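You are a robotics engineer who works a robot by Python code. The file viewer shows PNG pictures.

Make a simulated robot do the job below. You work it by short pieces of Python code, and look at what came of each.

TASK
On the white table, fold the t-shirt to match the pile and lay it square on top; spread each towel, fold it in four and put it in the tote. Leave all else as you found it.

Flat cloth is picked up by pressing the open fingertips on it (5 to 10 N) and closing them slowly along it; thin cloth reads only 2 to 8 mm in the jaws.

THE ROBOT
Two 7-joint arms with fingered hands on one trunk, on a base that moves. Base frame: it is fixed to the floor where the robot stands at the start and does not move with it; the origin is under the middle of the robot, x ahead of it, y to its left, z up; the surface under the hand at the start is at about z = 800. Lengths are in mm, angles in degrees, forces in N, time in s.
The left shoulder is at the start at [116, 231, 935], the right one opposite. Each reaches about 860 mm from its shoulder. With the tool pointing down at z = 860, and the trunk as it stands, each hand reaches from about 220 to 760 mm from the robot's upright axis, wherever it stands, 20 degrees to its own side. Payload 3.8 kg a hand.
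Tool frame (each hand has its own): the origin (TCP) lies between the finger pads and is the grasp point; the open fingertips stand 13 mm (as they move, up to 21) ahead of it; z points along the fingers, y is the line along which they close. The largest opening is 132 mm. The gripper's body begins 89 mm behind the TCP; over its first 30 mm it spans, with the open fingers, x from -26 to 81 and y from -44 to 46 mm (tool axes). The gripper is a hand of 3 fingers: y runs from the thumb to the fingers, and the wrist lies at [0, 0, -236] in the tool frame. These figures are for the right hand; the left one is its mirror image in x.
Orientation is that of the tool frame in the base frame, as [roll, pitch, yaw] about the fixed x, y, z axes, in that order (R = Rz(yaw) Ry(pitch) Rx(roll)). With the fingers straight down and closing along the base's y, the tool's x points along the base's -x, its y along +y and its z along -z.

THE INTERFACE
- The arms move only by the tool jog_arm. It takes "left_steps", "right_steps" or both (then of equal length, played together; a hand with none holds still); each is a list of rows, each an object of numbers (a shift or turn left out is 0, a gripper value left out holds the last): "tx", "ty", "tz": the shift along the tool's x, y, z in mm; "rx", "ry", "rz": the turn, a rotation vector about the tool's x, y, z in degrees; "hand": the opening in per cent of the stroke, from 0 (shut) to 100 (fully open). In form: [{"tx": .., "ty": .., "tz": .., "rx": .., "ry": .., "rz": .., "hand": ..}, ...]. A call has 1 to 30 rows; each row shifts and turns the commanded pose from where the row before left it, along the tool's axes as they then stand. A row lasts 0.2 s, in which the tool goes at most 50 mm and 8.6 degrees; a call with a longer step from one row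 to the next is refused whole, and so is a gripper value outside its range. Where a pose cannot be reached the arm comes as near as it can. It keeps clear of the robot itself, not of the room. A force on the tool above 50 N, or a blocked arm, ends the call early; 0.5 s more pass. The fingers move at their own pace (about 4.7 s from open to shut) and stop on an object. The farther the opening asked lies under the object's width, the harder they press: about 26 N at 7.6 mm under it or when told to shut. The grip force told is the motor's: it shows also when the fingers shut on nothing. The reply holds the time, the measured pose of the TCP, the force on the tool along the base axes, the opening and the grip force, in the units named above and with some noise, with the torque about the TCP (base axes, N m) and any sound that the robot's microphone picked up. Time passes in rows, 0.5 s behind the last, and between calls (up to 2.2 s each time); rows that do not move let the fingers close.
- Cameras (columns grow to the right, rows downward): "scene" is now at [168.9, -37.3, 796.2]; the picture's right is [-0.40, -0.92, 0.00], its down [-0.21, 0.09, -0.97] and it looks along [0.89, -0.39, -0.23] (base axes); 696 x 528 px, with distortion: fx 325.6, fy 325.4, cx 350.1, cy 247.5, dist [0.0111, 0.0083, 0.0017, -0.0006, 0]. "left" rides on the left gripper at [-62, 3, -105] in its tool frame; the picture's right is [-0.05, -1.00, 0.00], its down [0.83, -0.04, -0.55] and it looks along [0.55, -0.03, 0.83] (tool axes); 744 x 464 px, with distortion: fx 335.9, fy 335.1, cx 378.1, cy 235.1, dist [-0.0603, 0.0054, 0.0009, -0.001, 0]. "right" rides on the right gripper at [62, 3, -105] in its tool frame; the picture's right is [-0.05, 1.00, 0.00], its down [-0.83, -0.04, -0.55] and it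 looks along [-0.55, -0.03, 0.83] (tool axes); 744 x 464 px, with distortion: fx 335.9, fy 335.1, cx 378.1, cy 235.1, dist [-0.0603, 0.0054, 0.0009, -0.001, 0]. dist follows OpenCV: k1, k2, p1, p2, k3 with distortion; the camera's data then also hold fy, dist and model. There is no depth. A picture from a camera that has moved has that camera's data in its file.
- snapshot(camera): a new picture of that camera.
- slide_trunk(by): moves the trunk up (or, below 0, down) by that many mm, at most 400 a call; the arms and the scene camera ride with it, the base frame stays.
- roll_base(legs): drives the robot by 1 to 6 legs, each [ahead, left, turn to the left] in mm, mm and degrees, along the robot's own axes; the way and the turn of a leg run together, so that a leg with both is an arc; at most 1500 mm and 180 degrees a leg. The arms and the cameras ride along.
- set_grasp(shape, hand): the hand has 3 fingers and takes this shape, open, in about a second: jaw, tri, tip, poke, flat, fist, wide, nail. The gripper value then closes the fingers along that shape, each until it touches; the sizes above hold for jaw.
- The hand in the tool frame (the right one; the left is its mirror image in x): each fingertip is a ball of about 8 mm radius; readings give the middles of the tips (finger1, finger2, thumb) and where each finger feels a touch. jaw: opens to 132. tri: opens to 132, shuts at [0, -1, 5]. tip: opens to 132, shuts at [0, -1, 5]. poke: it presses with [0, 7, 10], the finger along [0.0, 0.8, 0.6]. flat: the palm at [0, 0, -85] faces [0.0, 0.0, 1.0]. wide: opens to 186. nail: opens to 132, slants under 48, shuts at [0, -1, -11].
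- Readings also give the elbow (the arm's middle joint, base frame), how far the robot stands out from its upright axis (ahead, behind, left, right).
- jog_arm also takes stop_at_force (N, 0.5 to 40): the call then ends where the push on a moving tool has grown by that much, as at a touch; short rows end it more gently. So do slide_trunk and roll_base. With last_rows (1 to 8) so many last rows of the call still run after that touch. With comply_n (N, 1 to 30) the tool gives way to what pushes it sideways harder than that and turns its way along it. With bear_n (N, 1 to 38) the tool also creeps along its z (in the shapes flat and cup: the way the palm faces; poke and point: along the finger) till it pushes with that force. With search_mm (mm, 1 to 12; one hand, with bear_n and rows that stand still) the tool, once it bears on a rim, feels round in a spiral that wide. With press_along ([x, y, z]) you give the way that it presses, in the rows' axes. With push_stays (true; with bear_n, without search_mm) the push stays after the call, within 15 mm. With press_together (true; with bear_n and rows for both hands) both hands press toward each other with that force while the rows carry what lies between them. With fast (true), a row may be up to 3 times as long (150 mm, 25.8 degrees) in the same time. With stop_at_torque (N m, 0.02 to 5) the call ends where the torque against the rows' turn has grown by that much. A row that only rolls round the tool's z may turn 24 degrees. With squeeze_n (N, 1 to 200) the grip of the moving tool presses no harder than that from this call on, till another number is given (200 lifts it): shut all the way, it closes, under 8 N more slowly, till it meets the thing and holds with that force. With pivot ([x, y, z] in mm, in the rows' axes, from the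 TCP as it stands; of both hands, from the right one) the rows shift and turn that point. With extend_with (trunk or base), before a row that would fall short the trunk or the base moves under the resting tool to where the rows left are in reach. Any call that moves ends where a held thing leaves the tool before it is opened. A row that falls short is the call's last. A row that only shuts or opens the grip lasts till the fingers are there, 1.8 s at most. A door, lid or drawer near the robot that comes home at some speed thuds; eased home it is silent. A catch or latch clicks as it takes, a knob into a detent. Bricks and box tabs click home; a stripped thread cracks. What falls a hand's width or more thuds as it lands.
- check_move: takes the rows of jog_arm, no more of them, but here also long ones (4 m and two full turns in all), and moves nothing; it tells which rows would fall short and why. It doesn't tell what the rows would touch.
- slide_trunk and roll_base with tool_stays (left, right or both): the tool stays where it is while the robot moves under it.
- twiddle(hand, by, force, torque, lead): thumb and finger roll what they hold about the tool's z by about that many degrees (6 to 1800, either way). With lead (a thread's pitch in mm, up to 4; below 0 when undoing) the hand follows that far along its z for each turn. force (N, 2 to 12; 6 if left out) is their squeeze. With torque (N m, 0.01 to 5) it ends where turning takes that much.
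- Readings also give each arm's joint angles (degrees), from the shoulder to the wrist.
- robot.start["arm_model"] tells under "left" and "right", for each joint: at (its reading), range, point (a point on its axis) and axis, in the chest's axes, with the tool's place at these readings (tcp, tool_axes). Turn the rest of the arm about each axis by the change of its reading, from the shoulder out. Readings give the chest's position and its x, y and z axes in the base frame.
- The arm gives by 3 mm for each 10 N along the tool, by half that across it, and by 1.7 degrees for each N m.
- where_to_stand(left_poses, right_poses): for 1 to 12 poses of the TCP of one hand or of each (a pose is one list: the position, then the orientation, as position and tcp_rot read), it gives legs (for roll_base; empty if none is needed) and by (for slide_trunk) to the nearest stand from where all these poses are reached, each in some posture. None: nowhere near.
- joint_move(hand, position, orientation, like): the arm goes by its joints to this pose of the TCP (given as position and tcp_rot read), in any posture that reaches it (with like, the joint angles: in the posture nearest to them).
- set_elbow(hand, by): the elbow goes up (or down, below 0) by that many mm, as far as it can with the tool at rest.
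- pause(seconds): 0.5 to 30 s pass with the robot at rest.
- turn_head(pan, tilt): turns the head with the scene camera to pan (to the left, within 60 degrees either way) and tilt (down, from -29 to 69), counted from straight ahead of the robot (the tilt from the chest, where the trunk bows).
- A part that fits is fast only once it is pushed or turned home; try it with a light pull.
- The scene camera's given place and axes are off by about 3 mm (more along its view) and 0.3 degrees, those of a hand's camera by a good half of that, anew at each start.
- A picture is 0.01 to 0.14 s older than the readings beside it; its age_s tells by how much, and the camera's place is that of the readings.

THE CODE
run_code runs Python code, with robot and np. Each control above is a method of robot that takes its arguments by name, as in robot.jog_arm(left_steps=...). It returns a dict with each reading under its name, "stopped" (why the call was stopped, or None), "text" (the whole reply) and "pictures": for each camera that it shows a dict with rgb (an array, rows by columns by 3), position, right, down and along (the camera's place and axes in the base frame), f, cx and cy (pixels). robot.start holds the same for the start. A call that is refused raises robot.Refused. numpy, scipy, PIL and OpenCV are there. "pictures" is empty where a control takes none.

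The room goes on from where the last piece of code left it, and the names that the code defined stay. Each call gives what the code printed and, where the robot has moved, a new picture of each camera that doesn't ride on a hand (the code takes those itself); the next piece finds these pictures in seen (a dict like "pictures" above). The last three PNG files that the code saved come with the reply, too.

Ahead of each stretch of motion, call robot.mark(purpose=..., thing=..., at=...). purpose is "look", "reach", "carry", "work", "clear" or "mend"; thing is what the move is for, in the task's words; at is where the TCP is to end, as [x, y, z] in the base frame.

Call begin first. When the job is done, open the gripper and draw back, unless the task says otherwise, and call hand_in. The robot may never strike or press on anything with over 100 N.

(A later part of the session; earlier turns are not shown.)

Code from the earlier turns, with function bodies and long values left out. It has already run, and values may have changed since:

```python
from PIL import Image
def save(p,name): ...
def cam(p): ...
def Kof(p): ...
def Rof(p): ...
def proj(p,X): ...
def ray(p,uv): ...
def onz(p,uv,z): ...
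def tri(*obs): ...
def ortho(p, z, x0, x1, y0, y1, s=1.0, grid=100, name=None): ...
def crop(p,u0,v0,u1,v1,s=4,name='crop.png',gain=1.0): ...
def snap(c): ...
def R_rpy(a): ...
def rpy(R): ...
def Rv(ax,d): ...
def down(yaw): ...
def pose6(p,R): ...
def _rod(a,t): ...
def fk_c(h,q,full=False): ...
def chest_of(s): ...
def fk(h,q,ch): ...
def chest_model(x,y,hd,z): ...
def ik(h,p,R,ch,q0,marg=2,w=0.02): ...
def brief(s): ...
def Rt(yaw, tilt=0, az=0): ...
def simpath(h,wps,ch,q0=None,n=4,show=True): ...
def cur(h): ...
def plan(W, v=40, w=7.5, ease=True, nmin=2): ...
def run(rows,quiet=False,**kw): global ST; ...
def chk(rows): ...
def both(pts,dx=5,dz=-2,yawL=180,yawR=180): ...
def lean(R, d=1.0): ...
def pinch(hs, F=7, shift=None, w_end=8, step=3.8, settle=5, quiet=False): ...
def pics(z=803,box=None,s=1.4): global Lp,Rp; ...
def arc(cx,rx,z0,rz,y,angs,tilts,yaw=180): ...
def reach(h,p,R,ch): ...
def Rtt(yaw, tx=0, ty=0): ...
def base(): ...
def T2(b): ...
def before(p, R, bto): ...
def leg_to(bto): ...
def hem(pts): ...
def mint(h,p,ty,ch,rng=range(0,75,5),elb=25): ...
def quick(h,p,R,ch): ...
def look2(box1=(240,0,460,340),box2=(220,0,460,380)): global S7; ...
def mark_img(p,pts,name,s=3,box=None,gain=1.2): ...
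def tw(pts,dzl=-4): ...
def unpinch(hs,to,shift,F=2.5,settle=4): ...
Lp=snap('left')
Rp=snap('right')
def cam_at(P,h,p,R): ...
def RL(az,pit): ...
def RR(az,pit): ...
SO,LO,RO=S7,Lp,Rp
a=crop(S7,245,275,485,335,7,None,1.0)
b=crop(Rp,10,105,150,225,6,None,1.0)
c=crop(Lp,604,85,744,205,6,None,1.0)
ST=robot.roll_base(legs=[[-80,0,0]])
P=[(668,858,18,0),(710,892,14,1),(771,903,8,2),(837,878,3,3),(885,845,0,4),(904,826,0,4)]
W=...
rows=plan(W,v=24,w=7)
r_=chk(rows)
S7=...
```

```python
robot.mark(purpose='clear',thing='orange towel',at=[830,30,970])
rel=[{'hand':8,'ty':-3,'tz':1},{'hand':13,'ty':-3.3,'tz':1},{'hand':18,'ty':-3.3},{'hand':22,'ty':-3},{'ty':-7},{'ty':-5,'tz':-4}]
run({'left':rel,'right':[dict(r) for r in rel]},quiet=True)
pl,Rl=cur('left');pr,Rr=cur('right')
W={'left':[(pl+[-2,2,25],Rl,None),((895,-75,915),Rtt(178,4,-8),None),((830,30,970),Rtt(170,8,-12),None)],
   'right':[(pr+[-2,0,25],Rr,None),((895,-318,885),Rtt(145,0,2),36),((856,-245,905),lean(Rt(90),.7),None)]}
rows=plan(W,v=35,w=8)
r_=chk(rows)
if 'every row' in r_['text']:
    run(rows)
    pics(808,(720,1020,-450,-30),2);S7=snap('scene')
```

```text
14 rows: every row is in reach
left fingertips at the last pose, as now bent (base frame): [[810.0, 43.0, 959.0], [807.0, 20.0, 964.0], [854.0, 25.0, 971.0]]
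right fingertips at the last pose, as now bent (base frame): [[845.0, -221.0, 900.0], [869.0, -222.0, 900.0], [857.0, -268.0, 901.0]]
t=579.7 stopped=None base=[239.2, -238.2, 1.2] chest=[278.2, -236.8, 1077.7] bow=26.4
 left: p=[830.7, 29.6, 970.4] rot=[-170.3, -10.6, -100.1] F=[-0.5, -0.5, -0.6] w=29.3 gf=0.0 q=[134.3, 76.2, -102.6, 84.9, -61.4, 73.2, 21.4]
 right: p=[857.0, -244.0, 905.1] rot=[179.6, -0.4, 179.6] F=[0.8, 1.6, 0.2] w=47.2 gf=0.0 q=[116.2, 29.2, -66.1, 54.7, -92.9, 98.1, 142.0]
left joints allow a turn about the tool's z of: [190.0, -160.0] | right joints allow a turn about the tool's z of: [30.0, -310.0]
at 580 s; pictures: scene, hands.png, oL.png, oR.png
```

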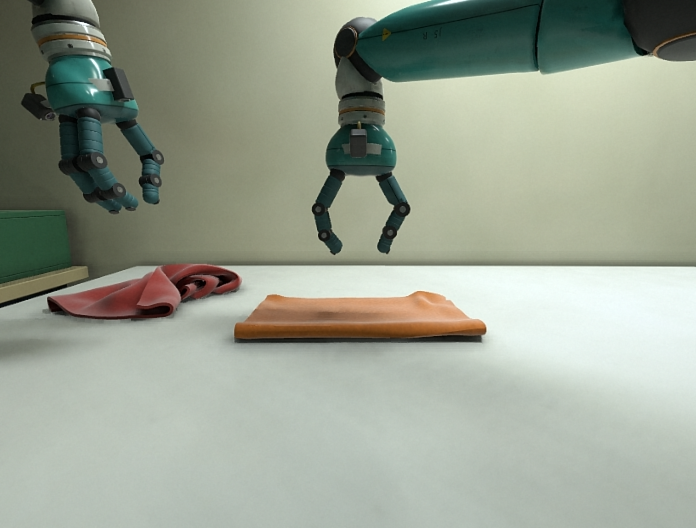

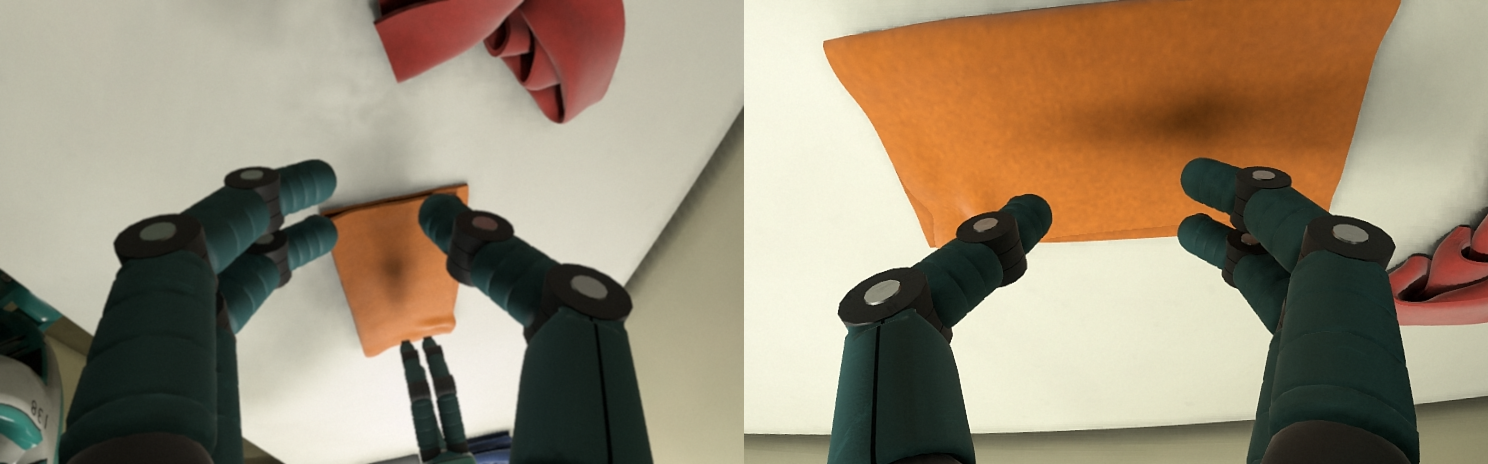

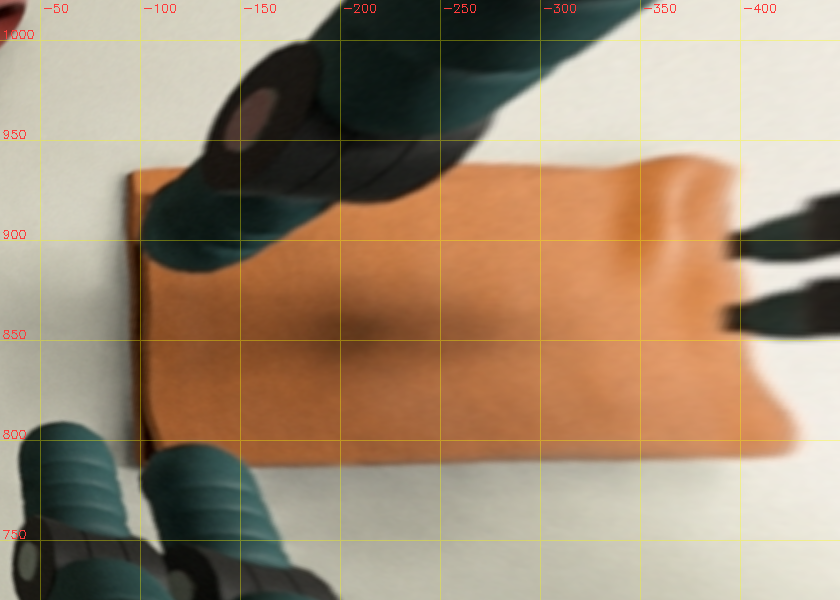

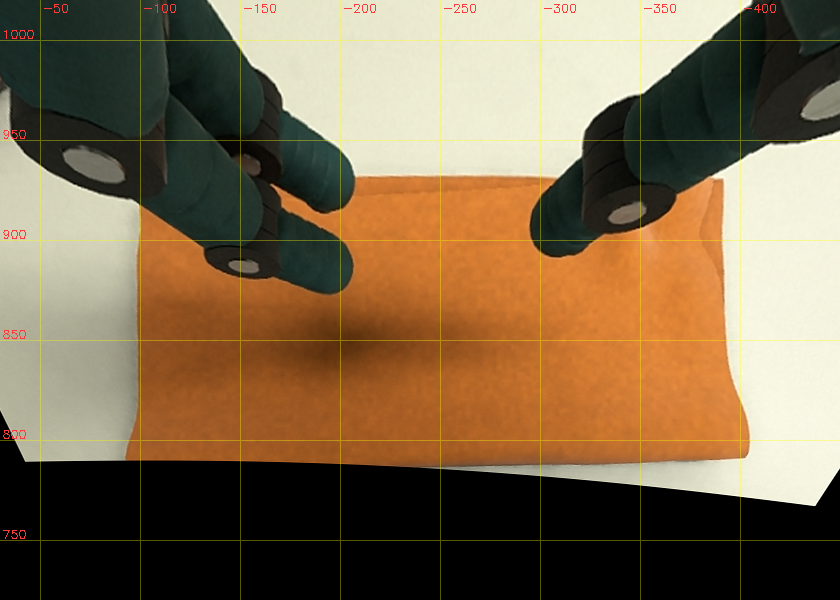

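```python
robot.mark(purpose='reach',thing='orange towel',at=[858,-245,822])
rows=plan({'right':[((858,-245,852),lean(Rt(90),.7),None),((858,-245,826),None,None)]},v=25)
run(rows,quiet=True)
robot.mark(purpose='work',thing='orange towel',at=[858,-245,816])
pinch(['right'],F=8,w_end=14)
pics(808,(720,1020,-450,-30),2);S7=snap('scene')
```

```text
pressed [([858.3, -244.1, 816.7], [0.6, 0.9, 6.2], [-0.24, 0.12, 0.03])]
t=587.1 stopped=None base=[239.2, -238.2, 1.2] chest=[277.6, -236.9, 1077.6] bow=26.4
 left: p=[829.7, 29.4, 970.6] rot=[-170.2, -10.6, -100.1] F=[-0.2, -0.6, -0.1] w=29.3 gf=0.1 q=[134.3, 76.2, -102.6, 85.0, -61.4, 73.2, 21.6]
 right: p=[858.6, -243.3, 814.5] rot=[178.9, 0.2, -179.7] F=[0.8, 1.9, 8.3] w=13.3 gf=26.0 q=[108.3, 27.9, -68.8, 56.0, -96.7, 89.3, 141.5]
right joints allow a turn about the tool's z of: [30.0, -310.0]
at 587 s; pictures: scene, hands.png, oL.png, oR.png
```

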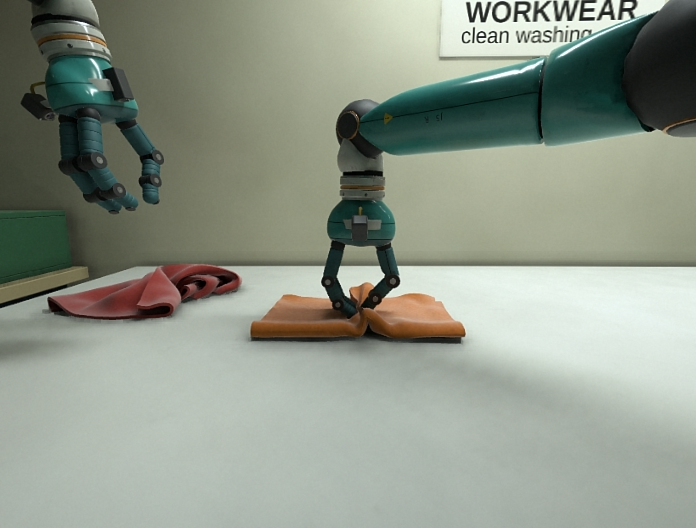

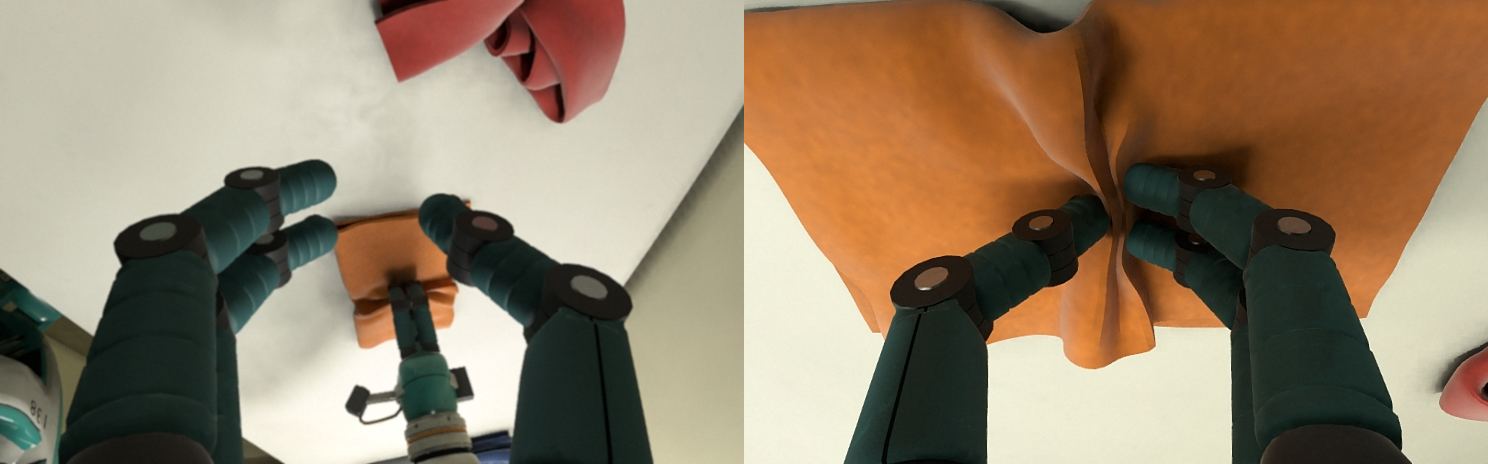

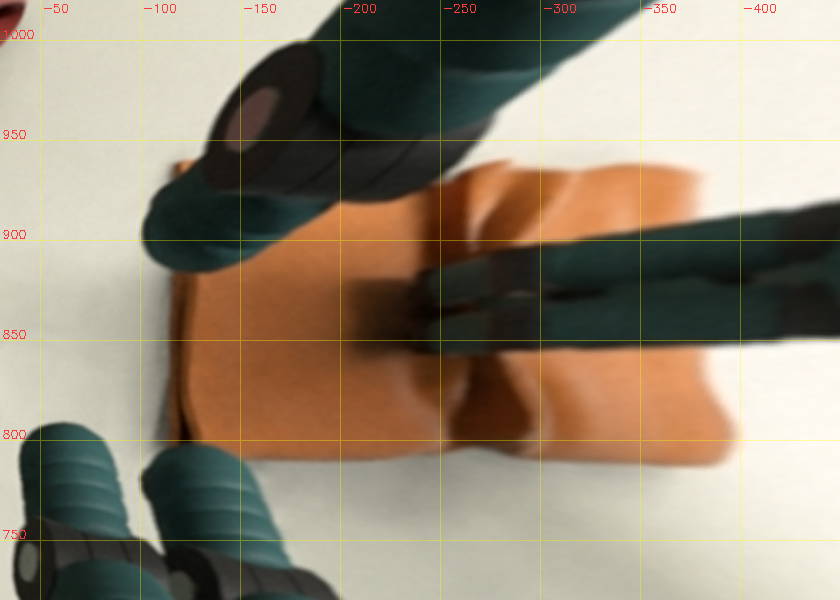

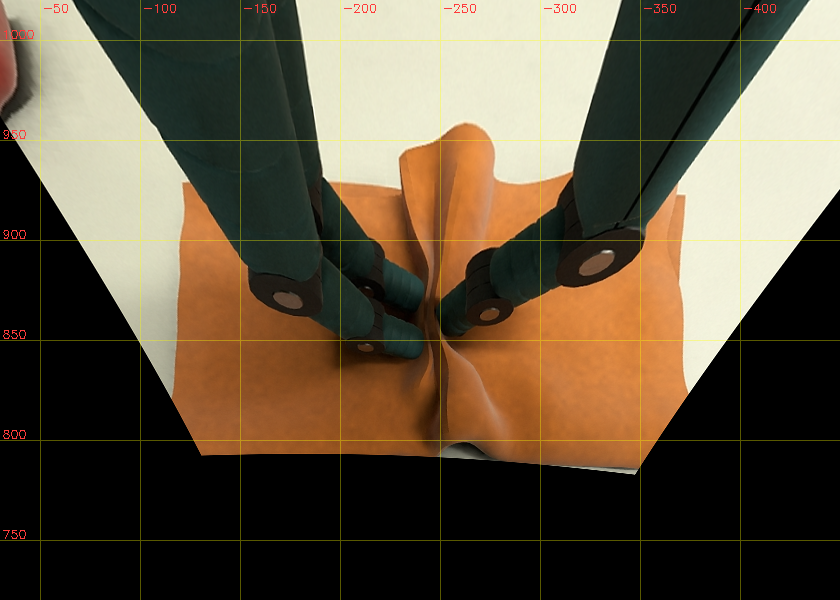

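```python
robot.mark(purpose='carry',thing='orange towel',at=[760,-1318,1050])
bto=(185,-1290,0)
pr,Rr=cur('right')
pe,Re=before((760,-1318,1050),Rt(90),bto)
rows=plan({'right':[(pr+[0,0,40],Rr,None),(pr+[-5,-2,150],Rt(90),None),(pe,Re,None)]},v=35)
r_=chk(rows)
if 'every row' in r_['text']:
    run(rows)
    pics();S7=snap('scene')
    a=crop(S7,290,60,470,270,5,None,1.2);b=crop(Rp,220,0,500,420,2.5,None,1.1)
    Image.fromarray(np.hstack([a,b])).save('crop.png')
```

```text
9 rows: every row is in reach
right fingertips at the last pose, as now bent (base frame): [[802.0, -243.0, 1042.0], [826.0, -244.0, 1042.0], [815.0, -265.0, 1044.0]]
t=589.4 stopped=None base=[239.2, -238.2, 1.2] chest=[277.8, -236.7, 1078.5] bow=26.3
 left: p=[830.0, 29.5, 970.2] rot=[-170.3, -10.6, -100.0] F=[0.0, -0.3, -0.2] w=29.3 gf=0.0 q=[134.7, 76.1, -103.5, 85.0, -61.0, 72.7, 21.3]
 right: p=[814.4, -254.0, 1045.9] rot=[-179.8, 0.1, -178.9] F=[0.7, 1.2, -0.3] w=12.2 gf=26.5 q=[133.3, 37.0, -75.2, 60.8, -75.0, 103.8, 145.3]
right joints allow a turn about the tool's z of: [30.0, -310.0]
at 590 s; pictures: scene, hands.png, crop.png
```

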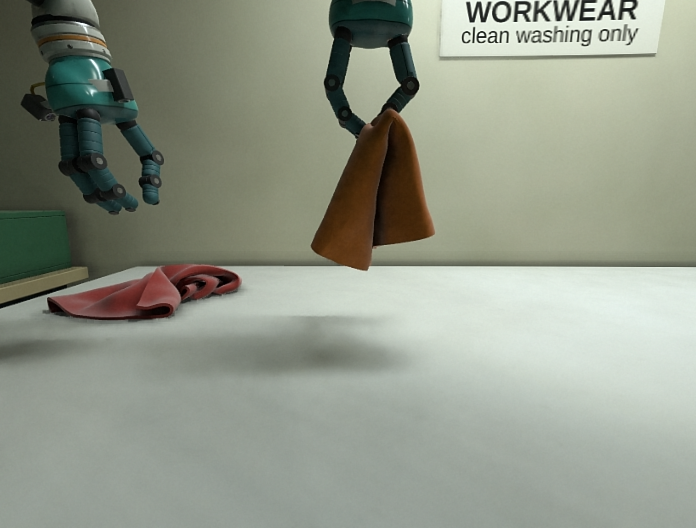

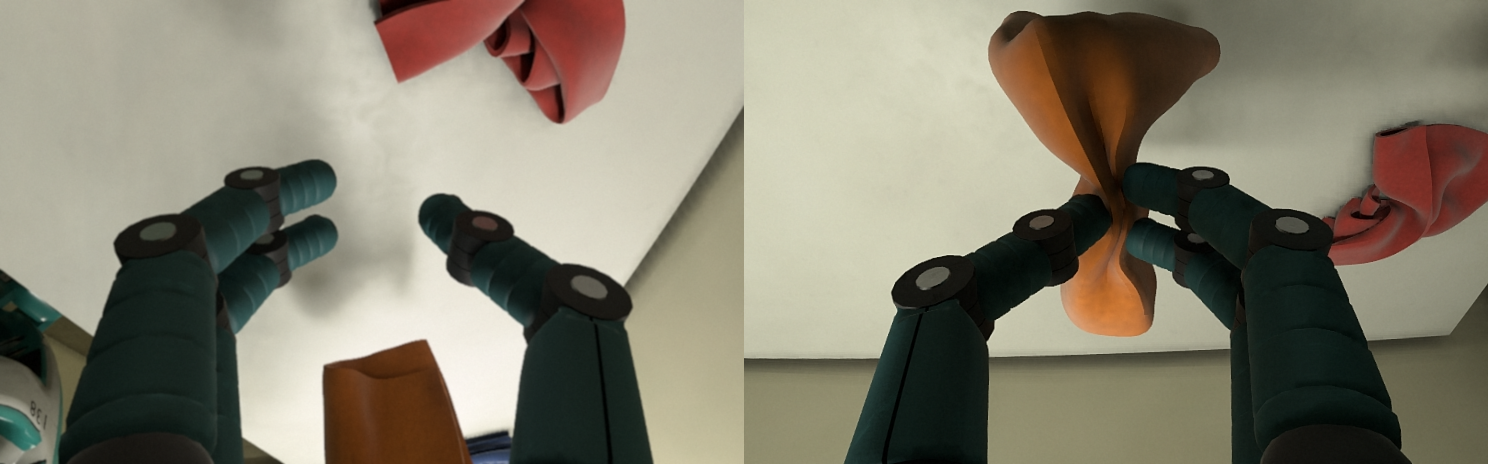

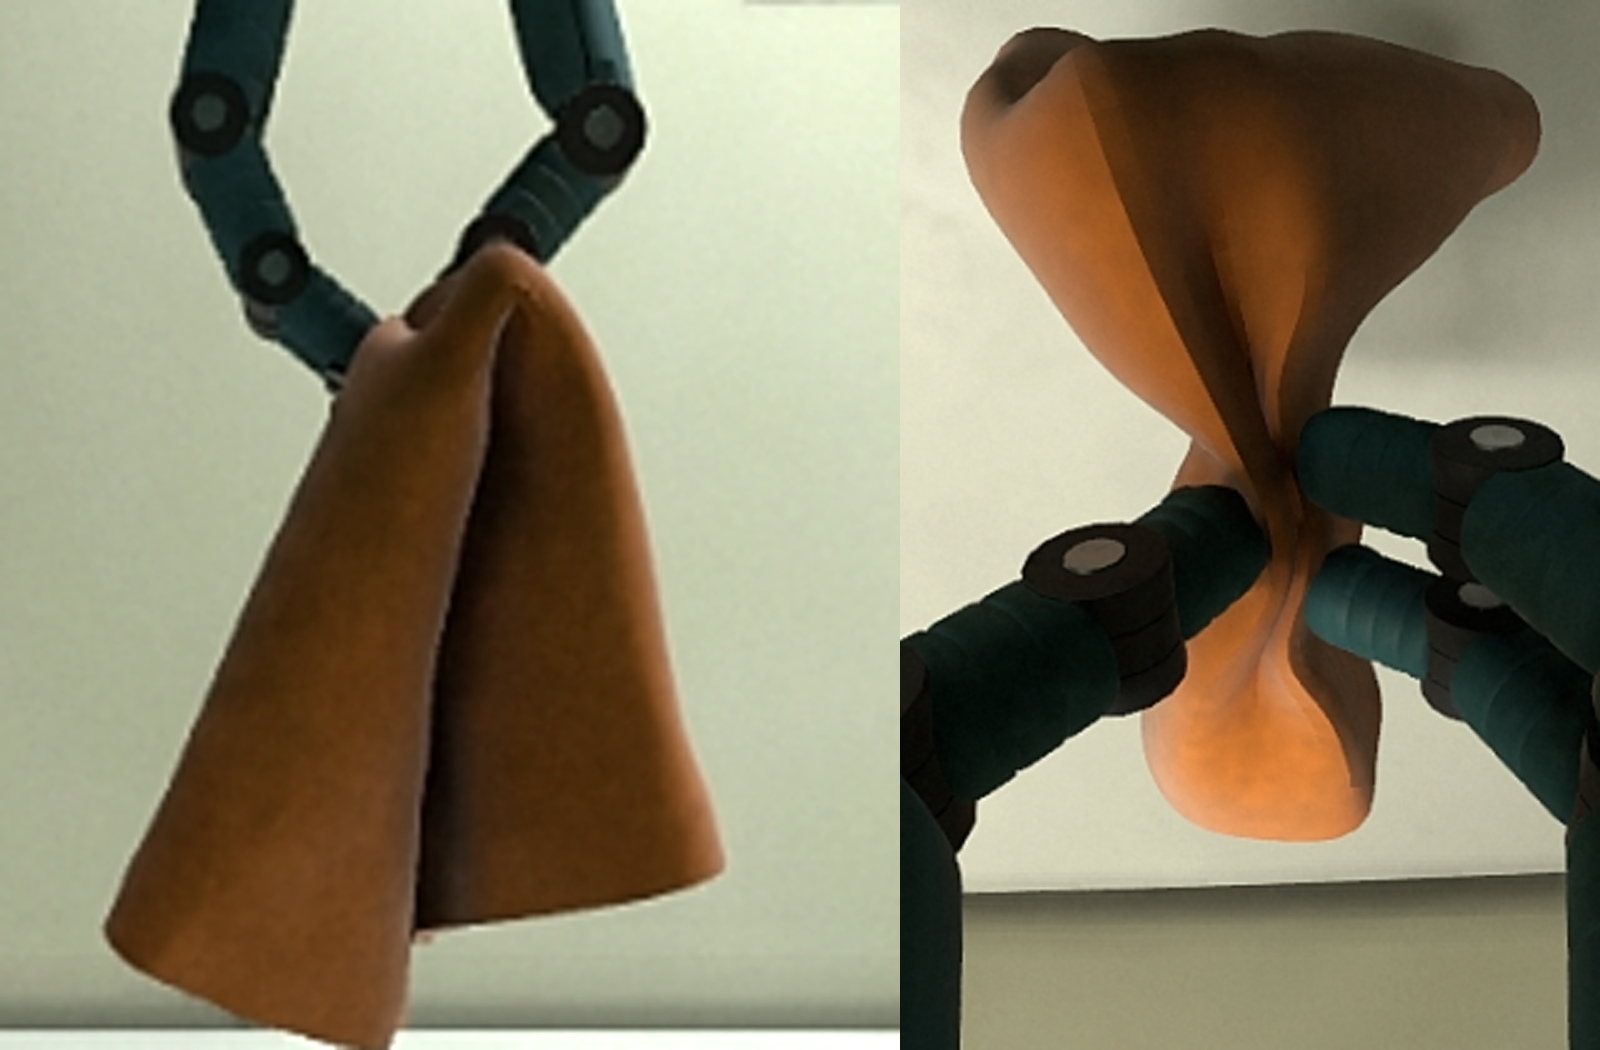

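```python
robot.mark(purpose='carry',thing='orange towel',at=[760,-1175,1046])
ST=robot.roll_base(legs=[leg_to((187,-1150,0))]);brief(ST)
pics(820,(620,920,-1680,-1220),1.8);S7=snap('scene')
ortho(Rp,883,620,920,-1680,-1220,s=1.8,grid=50,name='oL.png');
```

```text
t=598.6 stopped=None base=[182.5, -1156.6, -0.0] chest=[224.5, -1153.9, 1078.2] bow=26.3
 left: p=[781.7, -897.4, 970.6] rot=[-170.3, -10.6, -101.1] F=[-0.3, -0.6, 0.0] w=29.3 gf=0.1 q=[134.7, 76.1, -103.5, 85.0, -61.0, 72.7, 21.4]
 right: p=[760.6, -1180.5, 1046.2] rot=[-179.8, 0.1, -179.9] F=[1.0, 1.3, 0.2] w=12.2 gf=26.3 q=[133.3, 37.0, -75.1, 60.9, -75.0, 103.9, 145.3]
at 601 s; pictures: scene, hands.png, oR.png, oL.png
```

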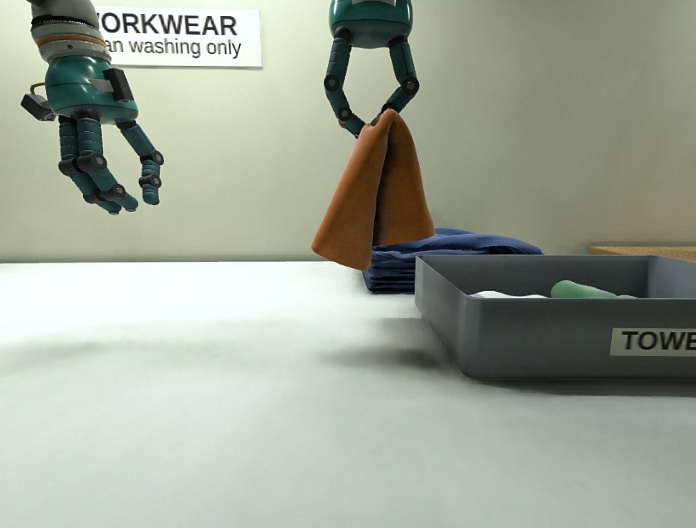

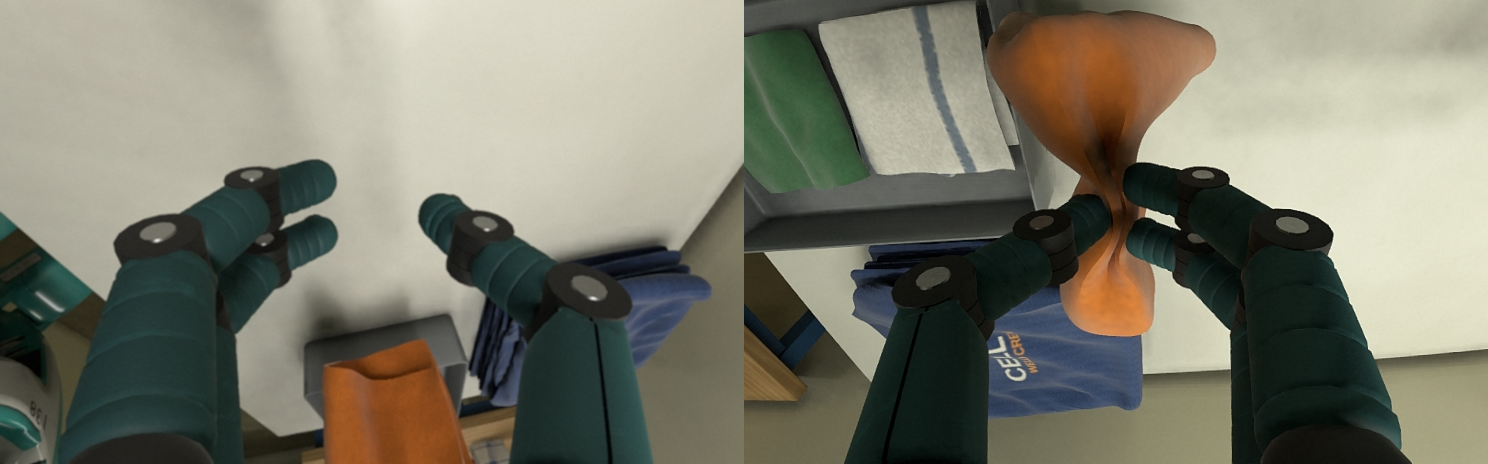

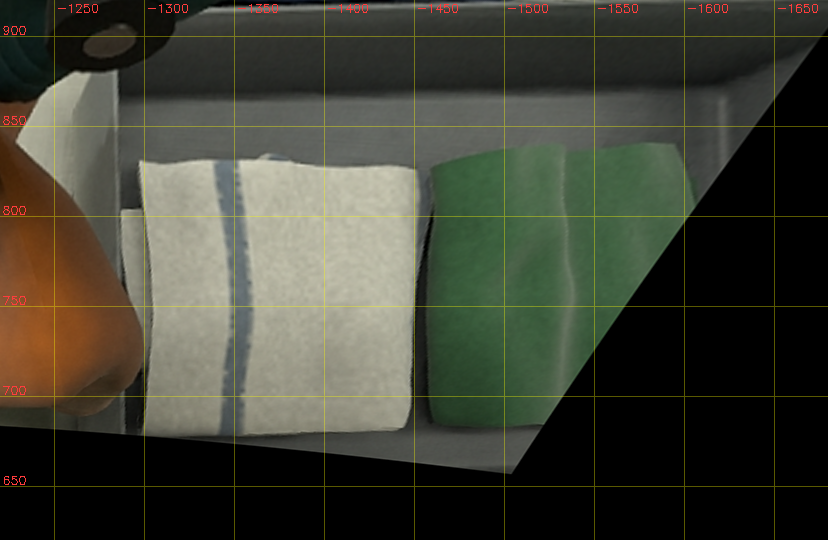

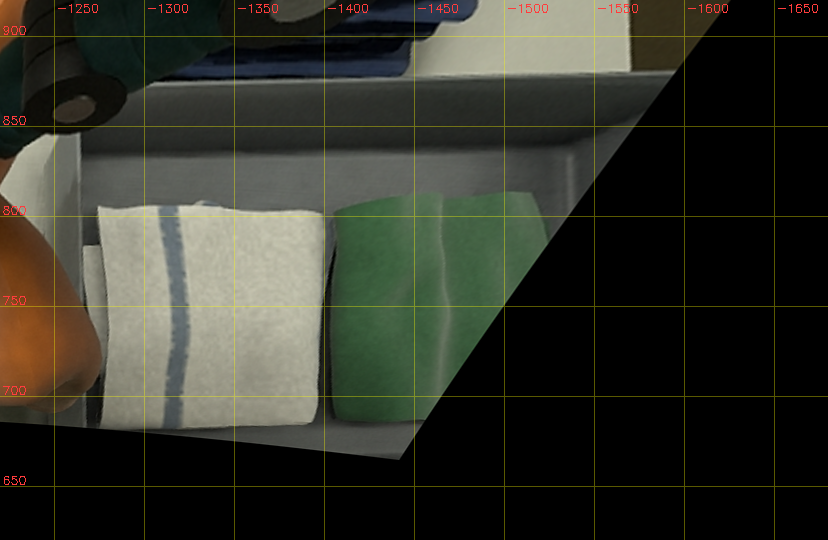

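```python
robot.mark(purpose='carry',thing='orange towel',at=[757,-1413,861])
P=[(-1185,1005,0),(-1205,970,3),(-1262,960,10),(-1320,945,18),(-1368,918,24),(-1398,892,28),(-1411,873,28),(-1413,861,28)]
rows=plan({'right':[((757,y,z),Rtt(90,0,t),None) for y,z,t in P]},v=22,w=6)
r_=chk(rows)
if 'every row' in r_['text']:
    run(rows)
    pics(835,(620,920,-1680,-1220),1.8);S7=snap('scene')
```

```text
17 rows: every row is in reach
right fingertips at the last pose, as now bent (base frame): [[745.0, -1402.0, 862.0], [769.0, -1402.0, 862.0], [757.0, -1421.0, 854.0]]
t=604.3 stopped=None base=[182.5, -1156.6, -0.0] chest=[224.7, -1153.5, 1078.2] bow=26.3
 left: p=[781.8, -897.0, 970.5] rot=[-170.3, -10.6, -101.1] F=[-0.3, -0.5, 0.0] w=29.3 gf=0.1 q=[134.7, 76.1, -103.5, 85.0, -61.0, 72.7, 21.4]
 right: p=[756.8, -1413.3, 860.2] rot=[151.9, 0.0, -179.8] F=[1.0, 2.2, 1.7] w=10.2 gf=26.3 q=[92.3, 76.6, -64.1, 82.5, -62.8, 74.7, 113.3]
right joints allow a turn about the tool's z of: [60.0, -290.0]
at 604 s; pictures: scene, hands.png, oL.png, oR.png
```

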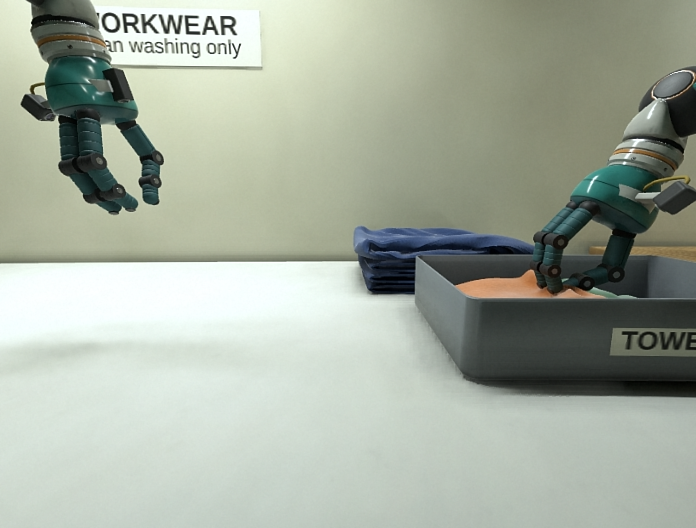

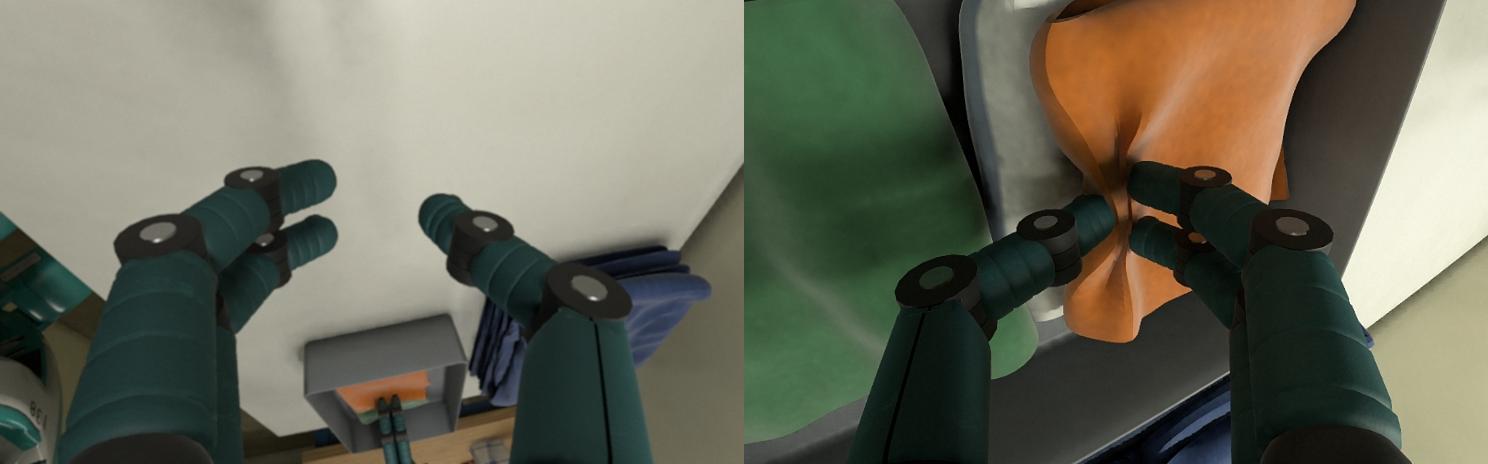

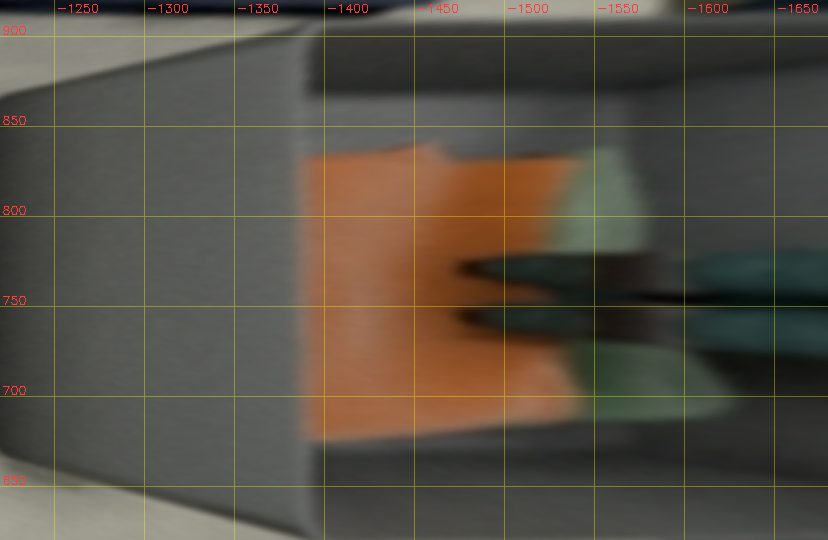

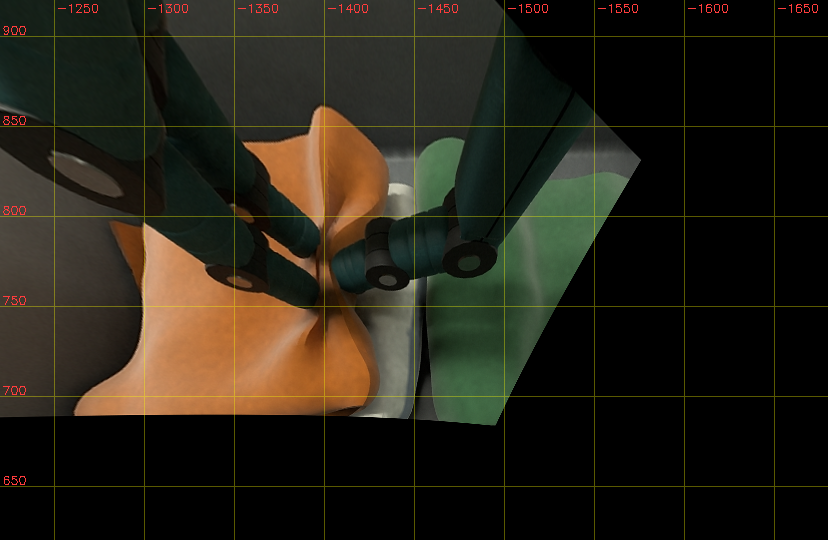

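```python
robot.mark(purpose='clear',thing='orange towel',at=[725,-1380,1000])
pr,Rr=cur('right')
rows=plan({'right':[(pr+[0,-14,4],Rtt(90,0,24),None),(pr+[0,-42,9],Rtt(90,0,18),None),(pr+[0,-52,48],Rtt(92,0,14),None),((742,-1440,960),Rtt(108,0,6),None),((722,-1400,1005),Rtt(130,0,0),None)]},v=22,w=7)
rows['right']=[{'hand':14,'tz':-1},{'hand':22,'tz':-2},{'hand':24}]+rows['right']
r_=chk(rows)
if 'every row' in r_['text']:
    run(rows)
    pics(838,(620,920,-1680,-1220),1.8);S7=snap('scene')
```

```text
14 rows: every row is in reach
right fingertips at the last pose, as now bent (base frame): [[705.0, -1399.0, 1003.0], [725.0, -1384.0, 1003.0], [728.0, -1408.0, 1007.0]]
t=608.0 stopped=None base=[182.5, -1156.6, -0.0] chest=[224.7, -1153.6, 1078.0] bow=26.4
 left: p=[781.8, -897.2, 970.5] rot=[-170.3, -10.6, -101.1] F=[-0.3, -0.5, 0.1] w=29.3 gf=0.1 q=[134.7, 76.1, -103.5, 85.0, -61.0, 72.7, 21.4]
 right: p=[722.4, -1401.2, 1008.4] rot=[-179.9, 0.2, -140.3] F=[1.1, 1.1, 0.5] w=33.0 gf=0.0 q=[117.3, 72.4, -66.0, 91.0, -76.9, 104.2, 98.2]
right joints allow a turn about the tool's z of: [70.0, -270.0]
at 608 s; pictures: scene, hands.png, oL.png, oR.png
```

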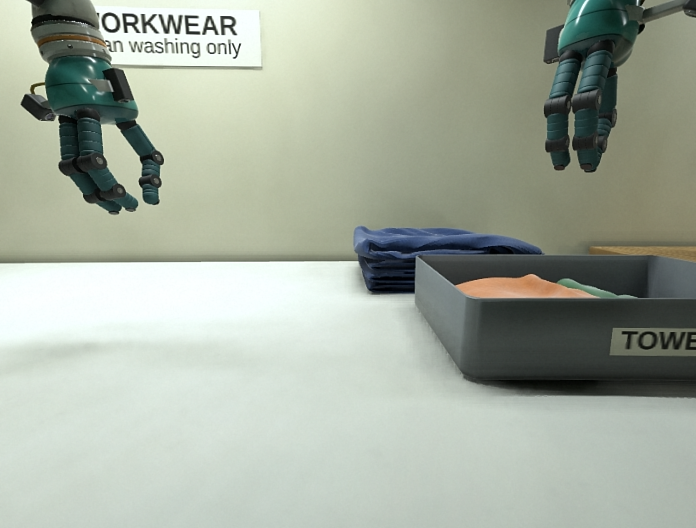

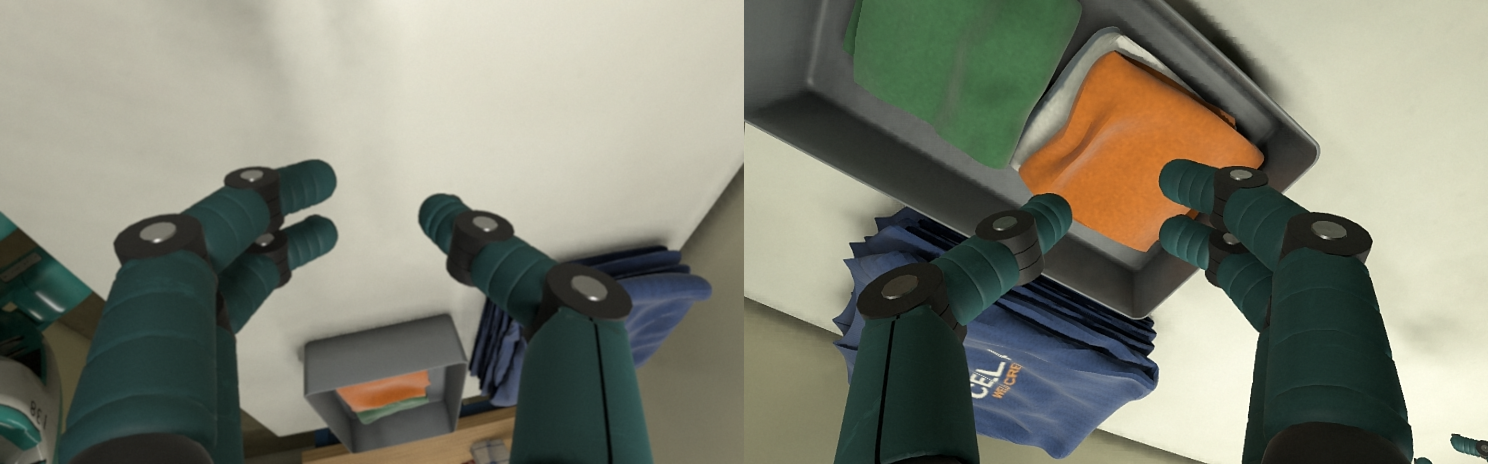

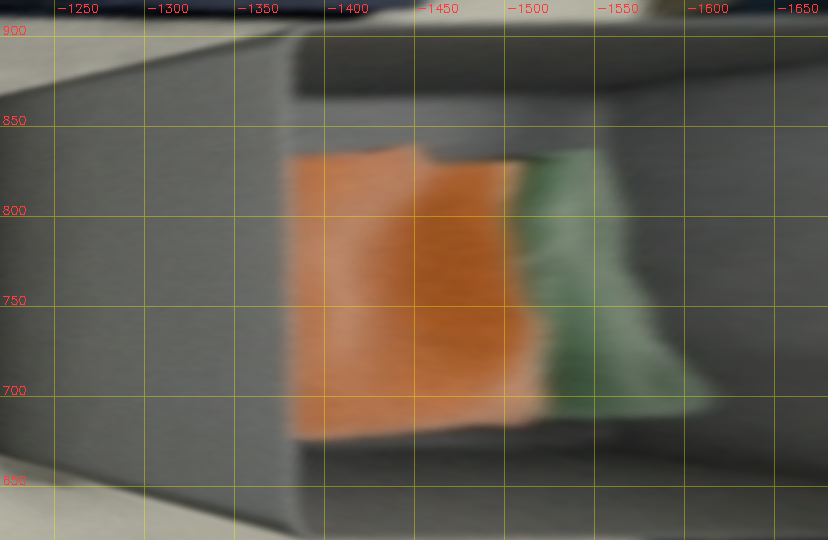

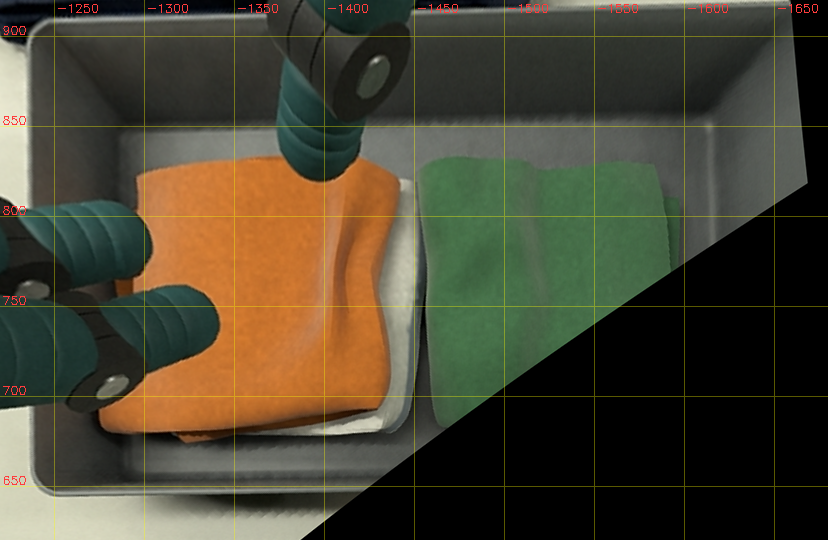

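```python
crop(Rp,250,10,550,290,5,'crop.png',1.1);
```

```text
at 608 s; pictures: crop.png
```

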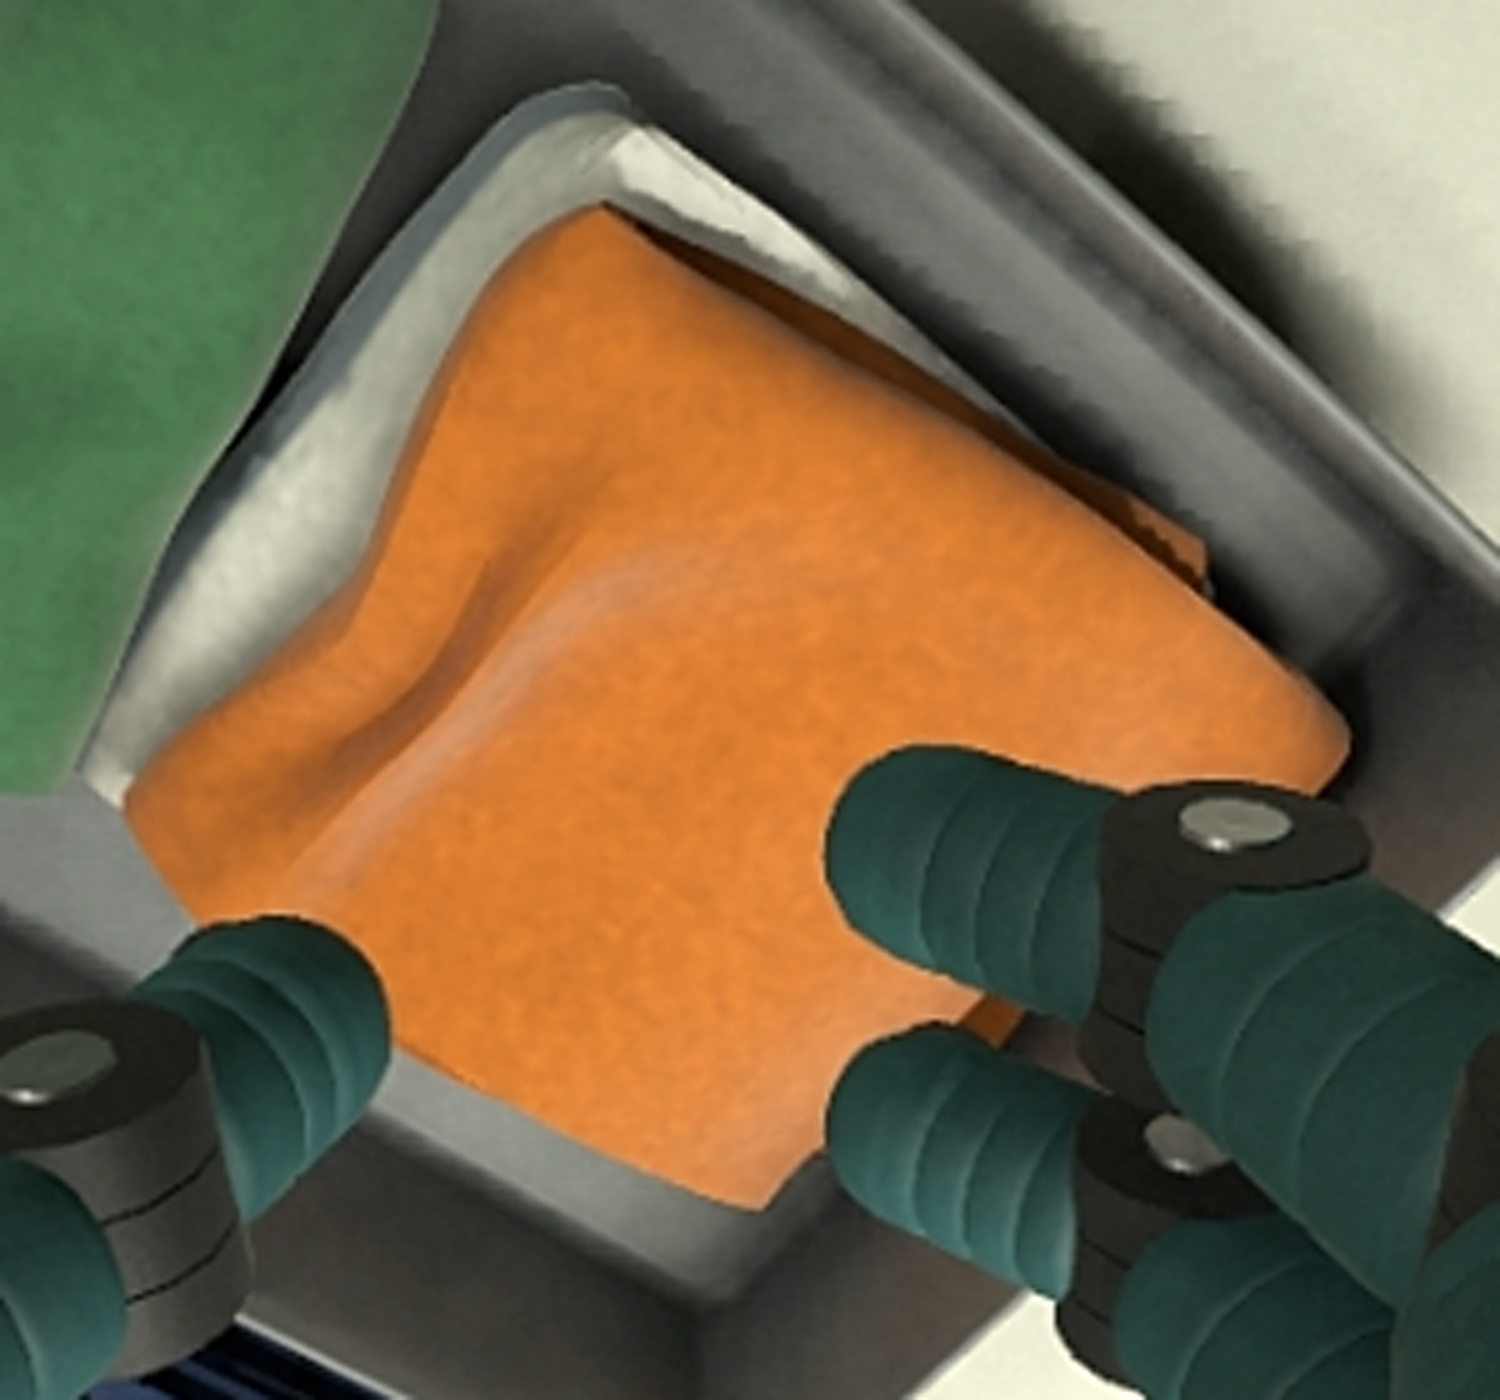

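```python
a=crop(LO,230,0,540,180,5,None,1.3);b=crop(SO,0,260,240,360,6,None,1.3)
Image.fromarray(np.vstack([a,np.pad(b,((0,0),(0,110),(0,0)))])).save('crop.png')
print(onz(LO,[(255,67),(292,121),(471,160),(268,52),(385,88)],805).round())
print(ST['text'][-900:])
```

```text
[[ 850.   53.  805.]
 [ 865.   12.  805.]
 [1012.  -46.  805.]
 [ 861.   61.  805.]
 [ 937.   27.  805.]]
-11.0, 23.3, 5.2], [12.1, 22.6, 4.5], [0.1, -23.9, 4.0]]
left_joint angles: [134.7, 76.1, -103.5, 85.0, -61.0, 72.7, 21.4]
left_elbow: [486.1, -709.0, 1209.9]
right_position: [722.4, -1401.2, 1008.4]
right_tcp_rot: [-179.9, 0.2, -140.3]
right_ft_force: [1.1, 1.1, 0.5]
right_ft_torque: [-0.18, 0.18, -0.01]
right_grip_width: 33.0
right_finger_force: 0.0
right_shape: jaw
right_fingertips: [[12.0, 24.2, 4.7], [-12.1, 23.6, 6.3], [-0.1, -25.1, 3.7]]
right_joint angles: [117.3, 72.4, -66.0, 91.0, -76.9, 104.2, 98.2]
right_elbow: [508.0, -1594.9, 1164.2]
right joints allow a turn about the tool's z of: [70.0, -270.0]
trunk travel left (down, up): [-379.0, 103.0]
robot x, y, heading: [182.5, -1156.6, -0.0]
stands out: [660.0, 280.0, 520.0, 510.0]
chest position: [224.7, -1153.6, 1078.0]
chest axes: [[0.896, 0.0002, -0.444], [-0.0002, 1.0, 0.0001], [0.444, 0.0, 0.896]]
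head pan, tilt: [-0.1, 8.1]
at 608 s; pictures: crop.png
```

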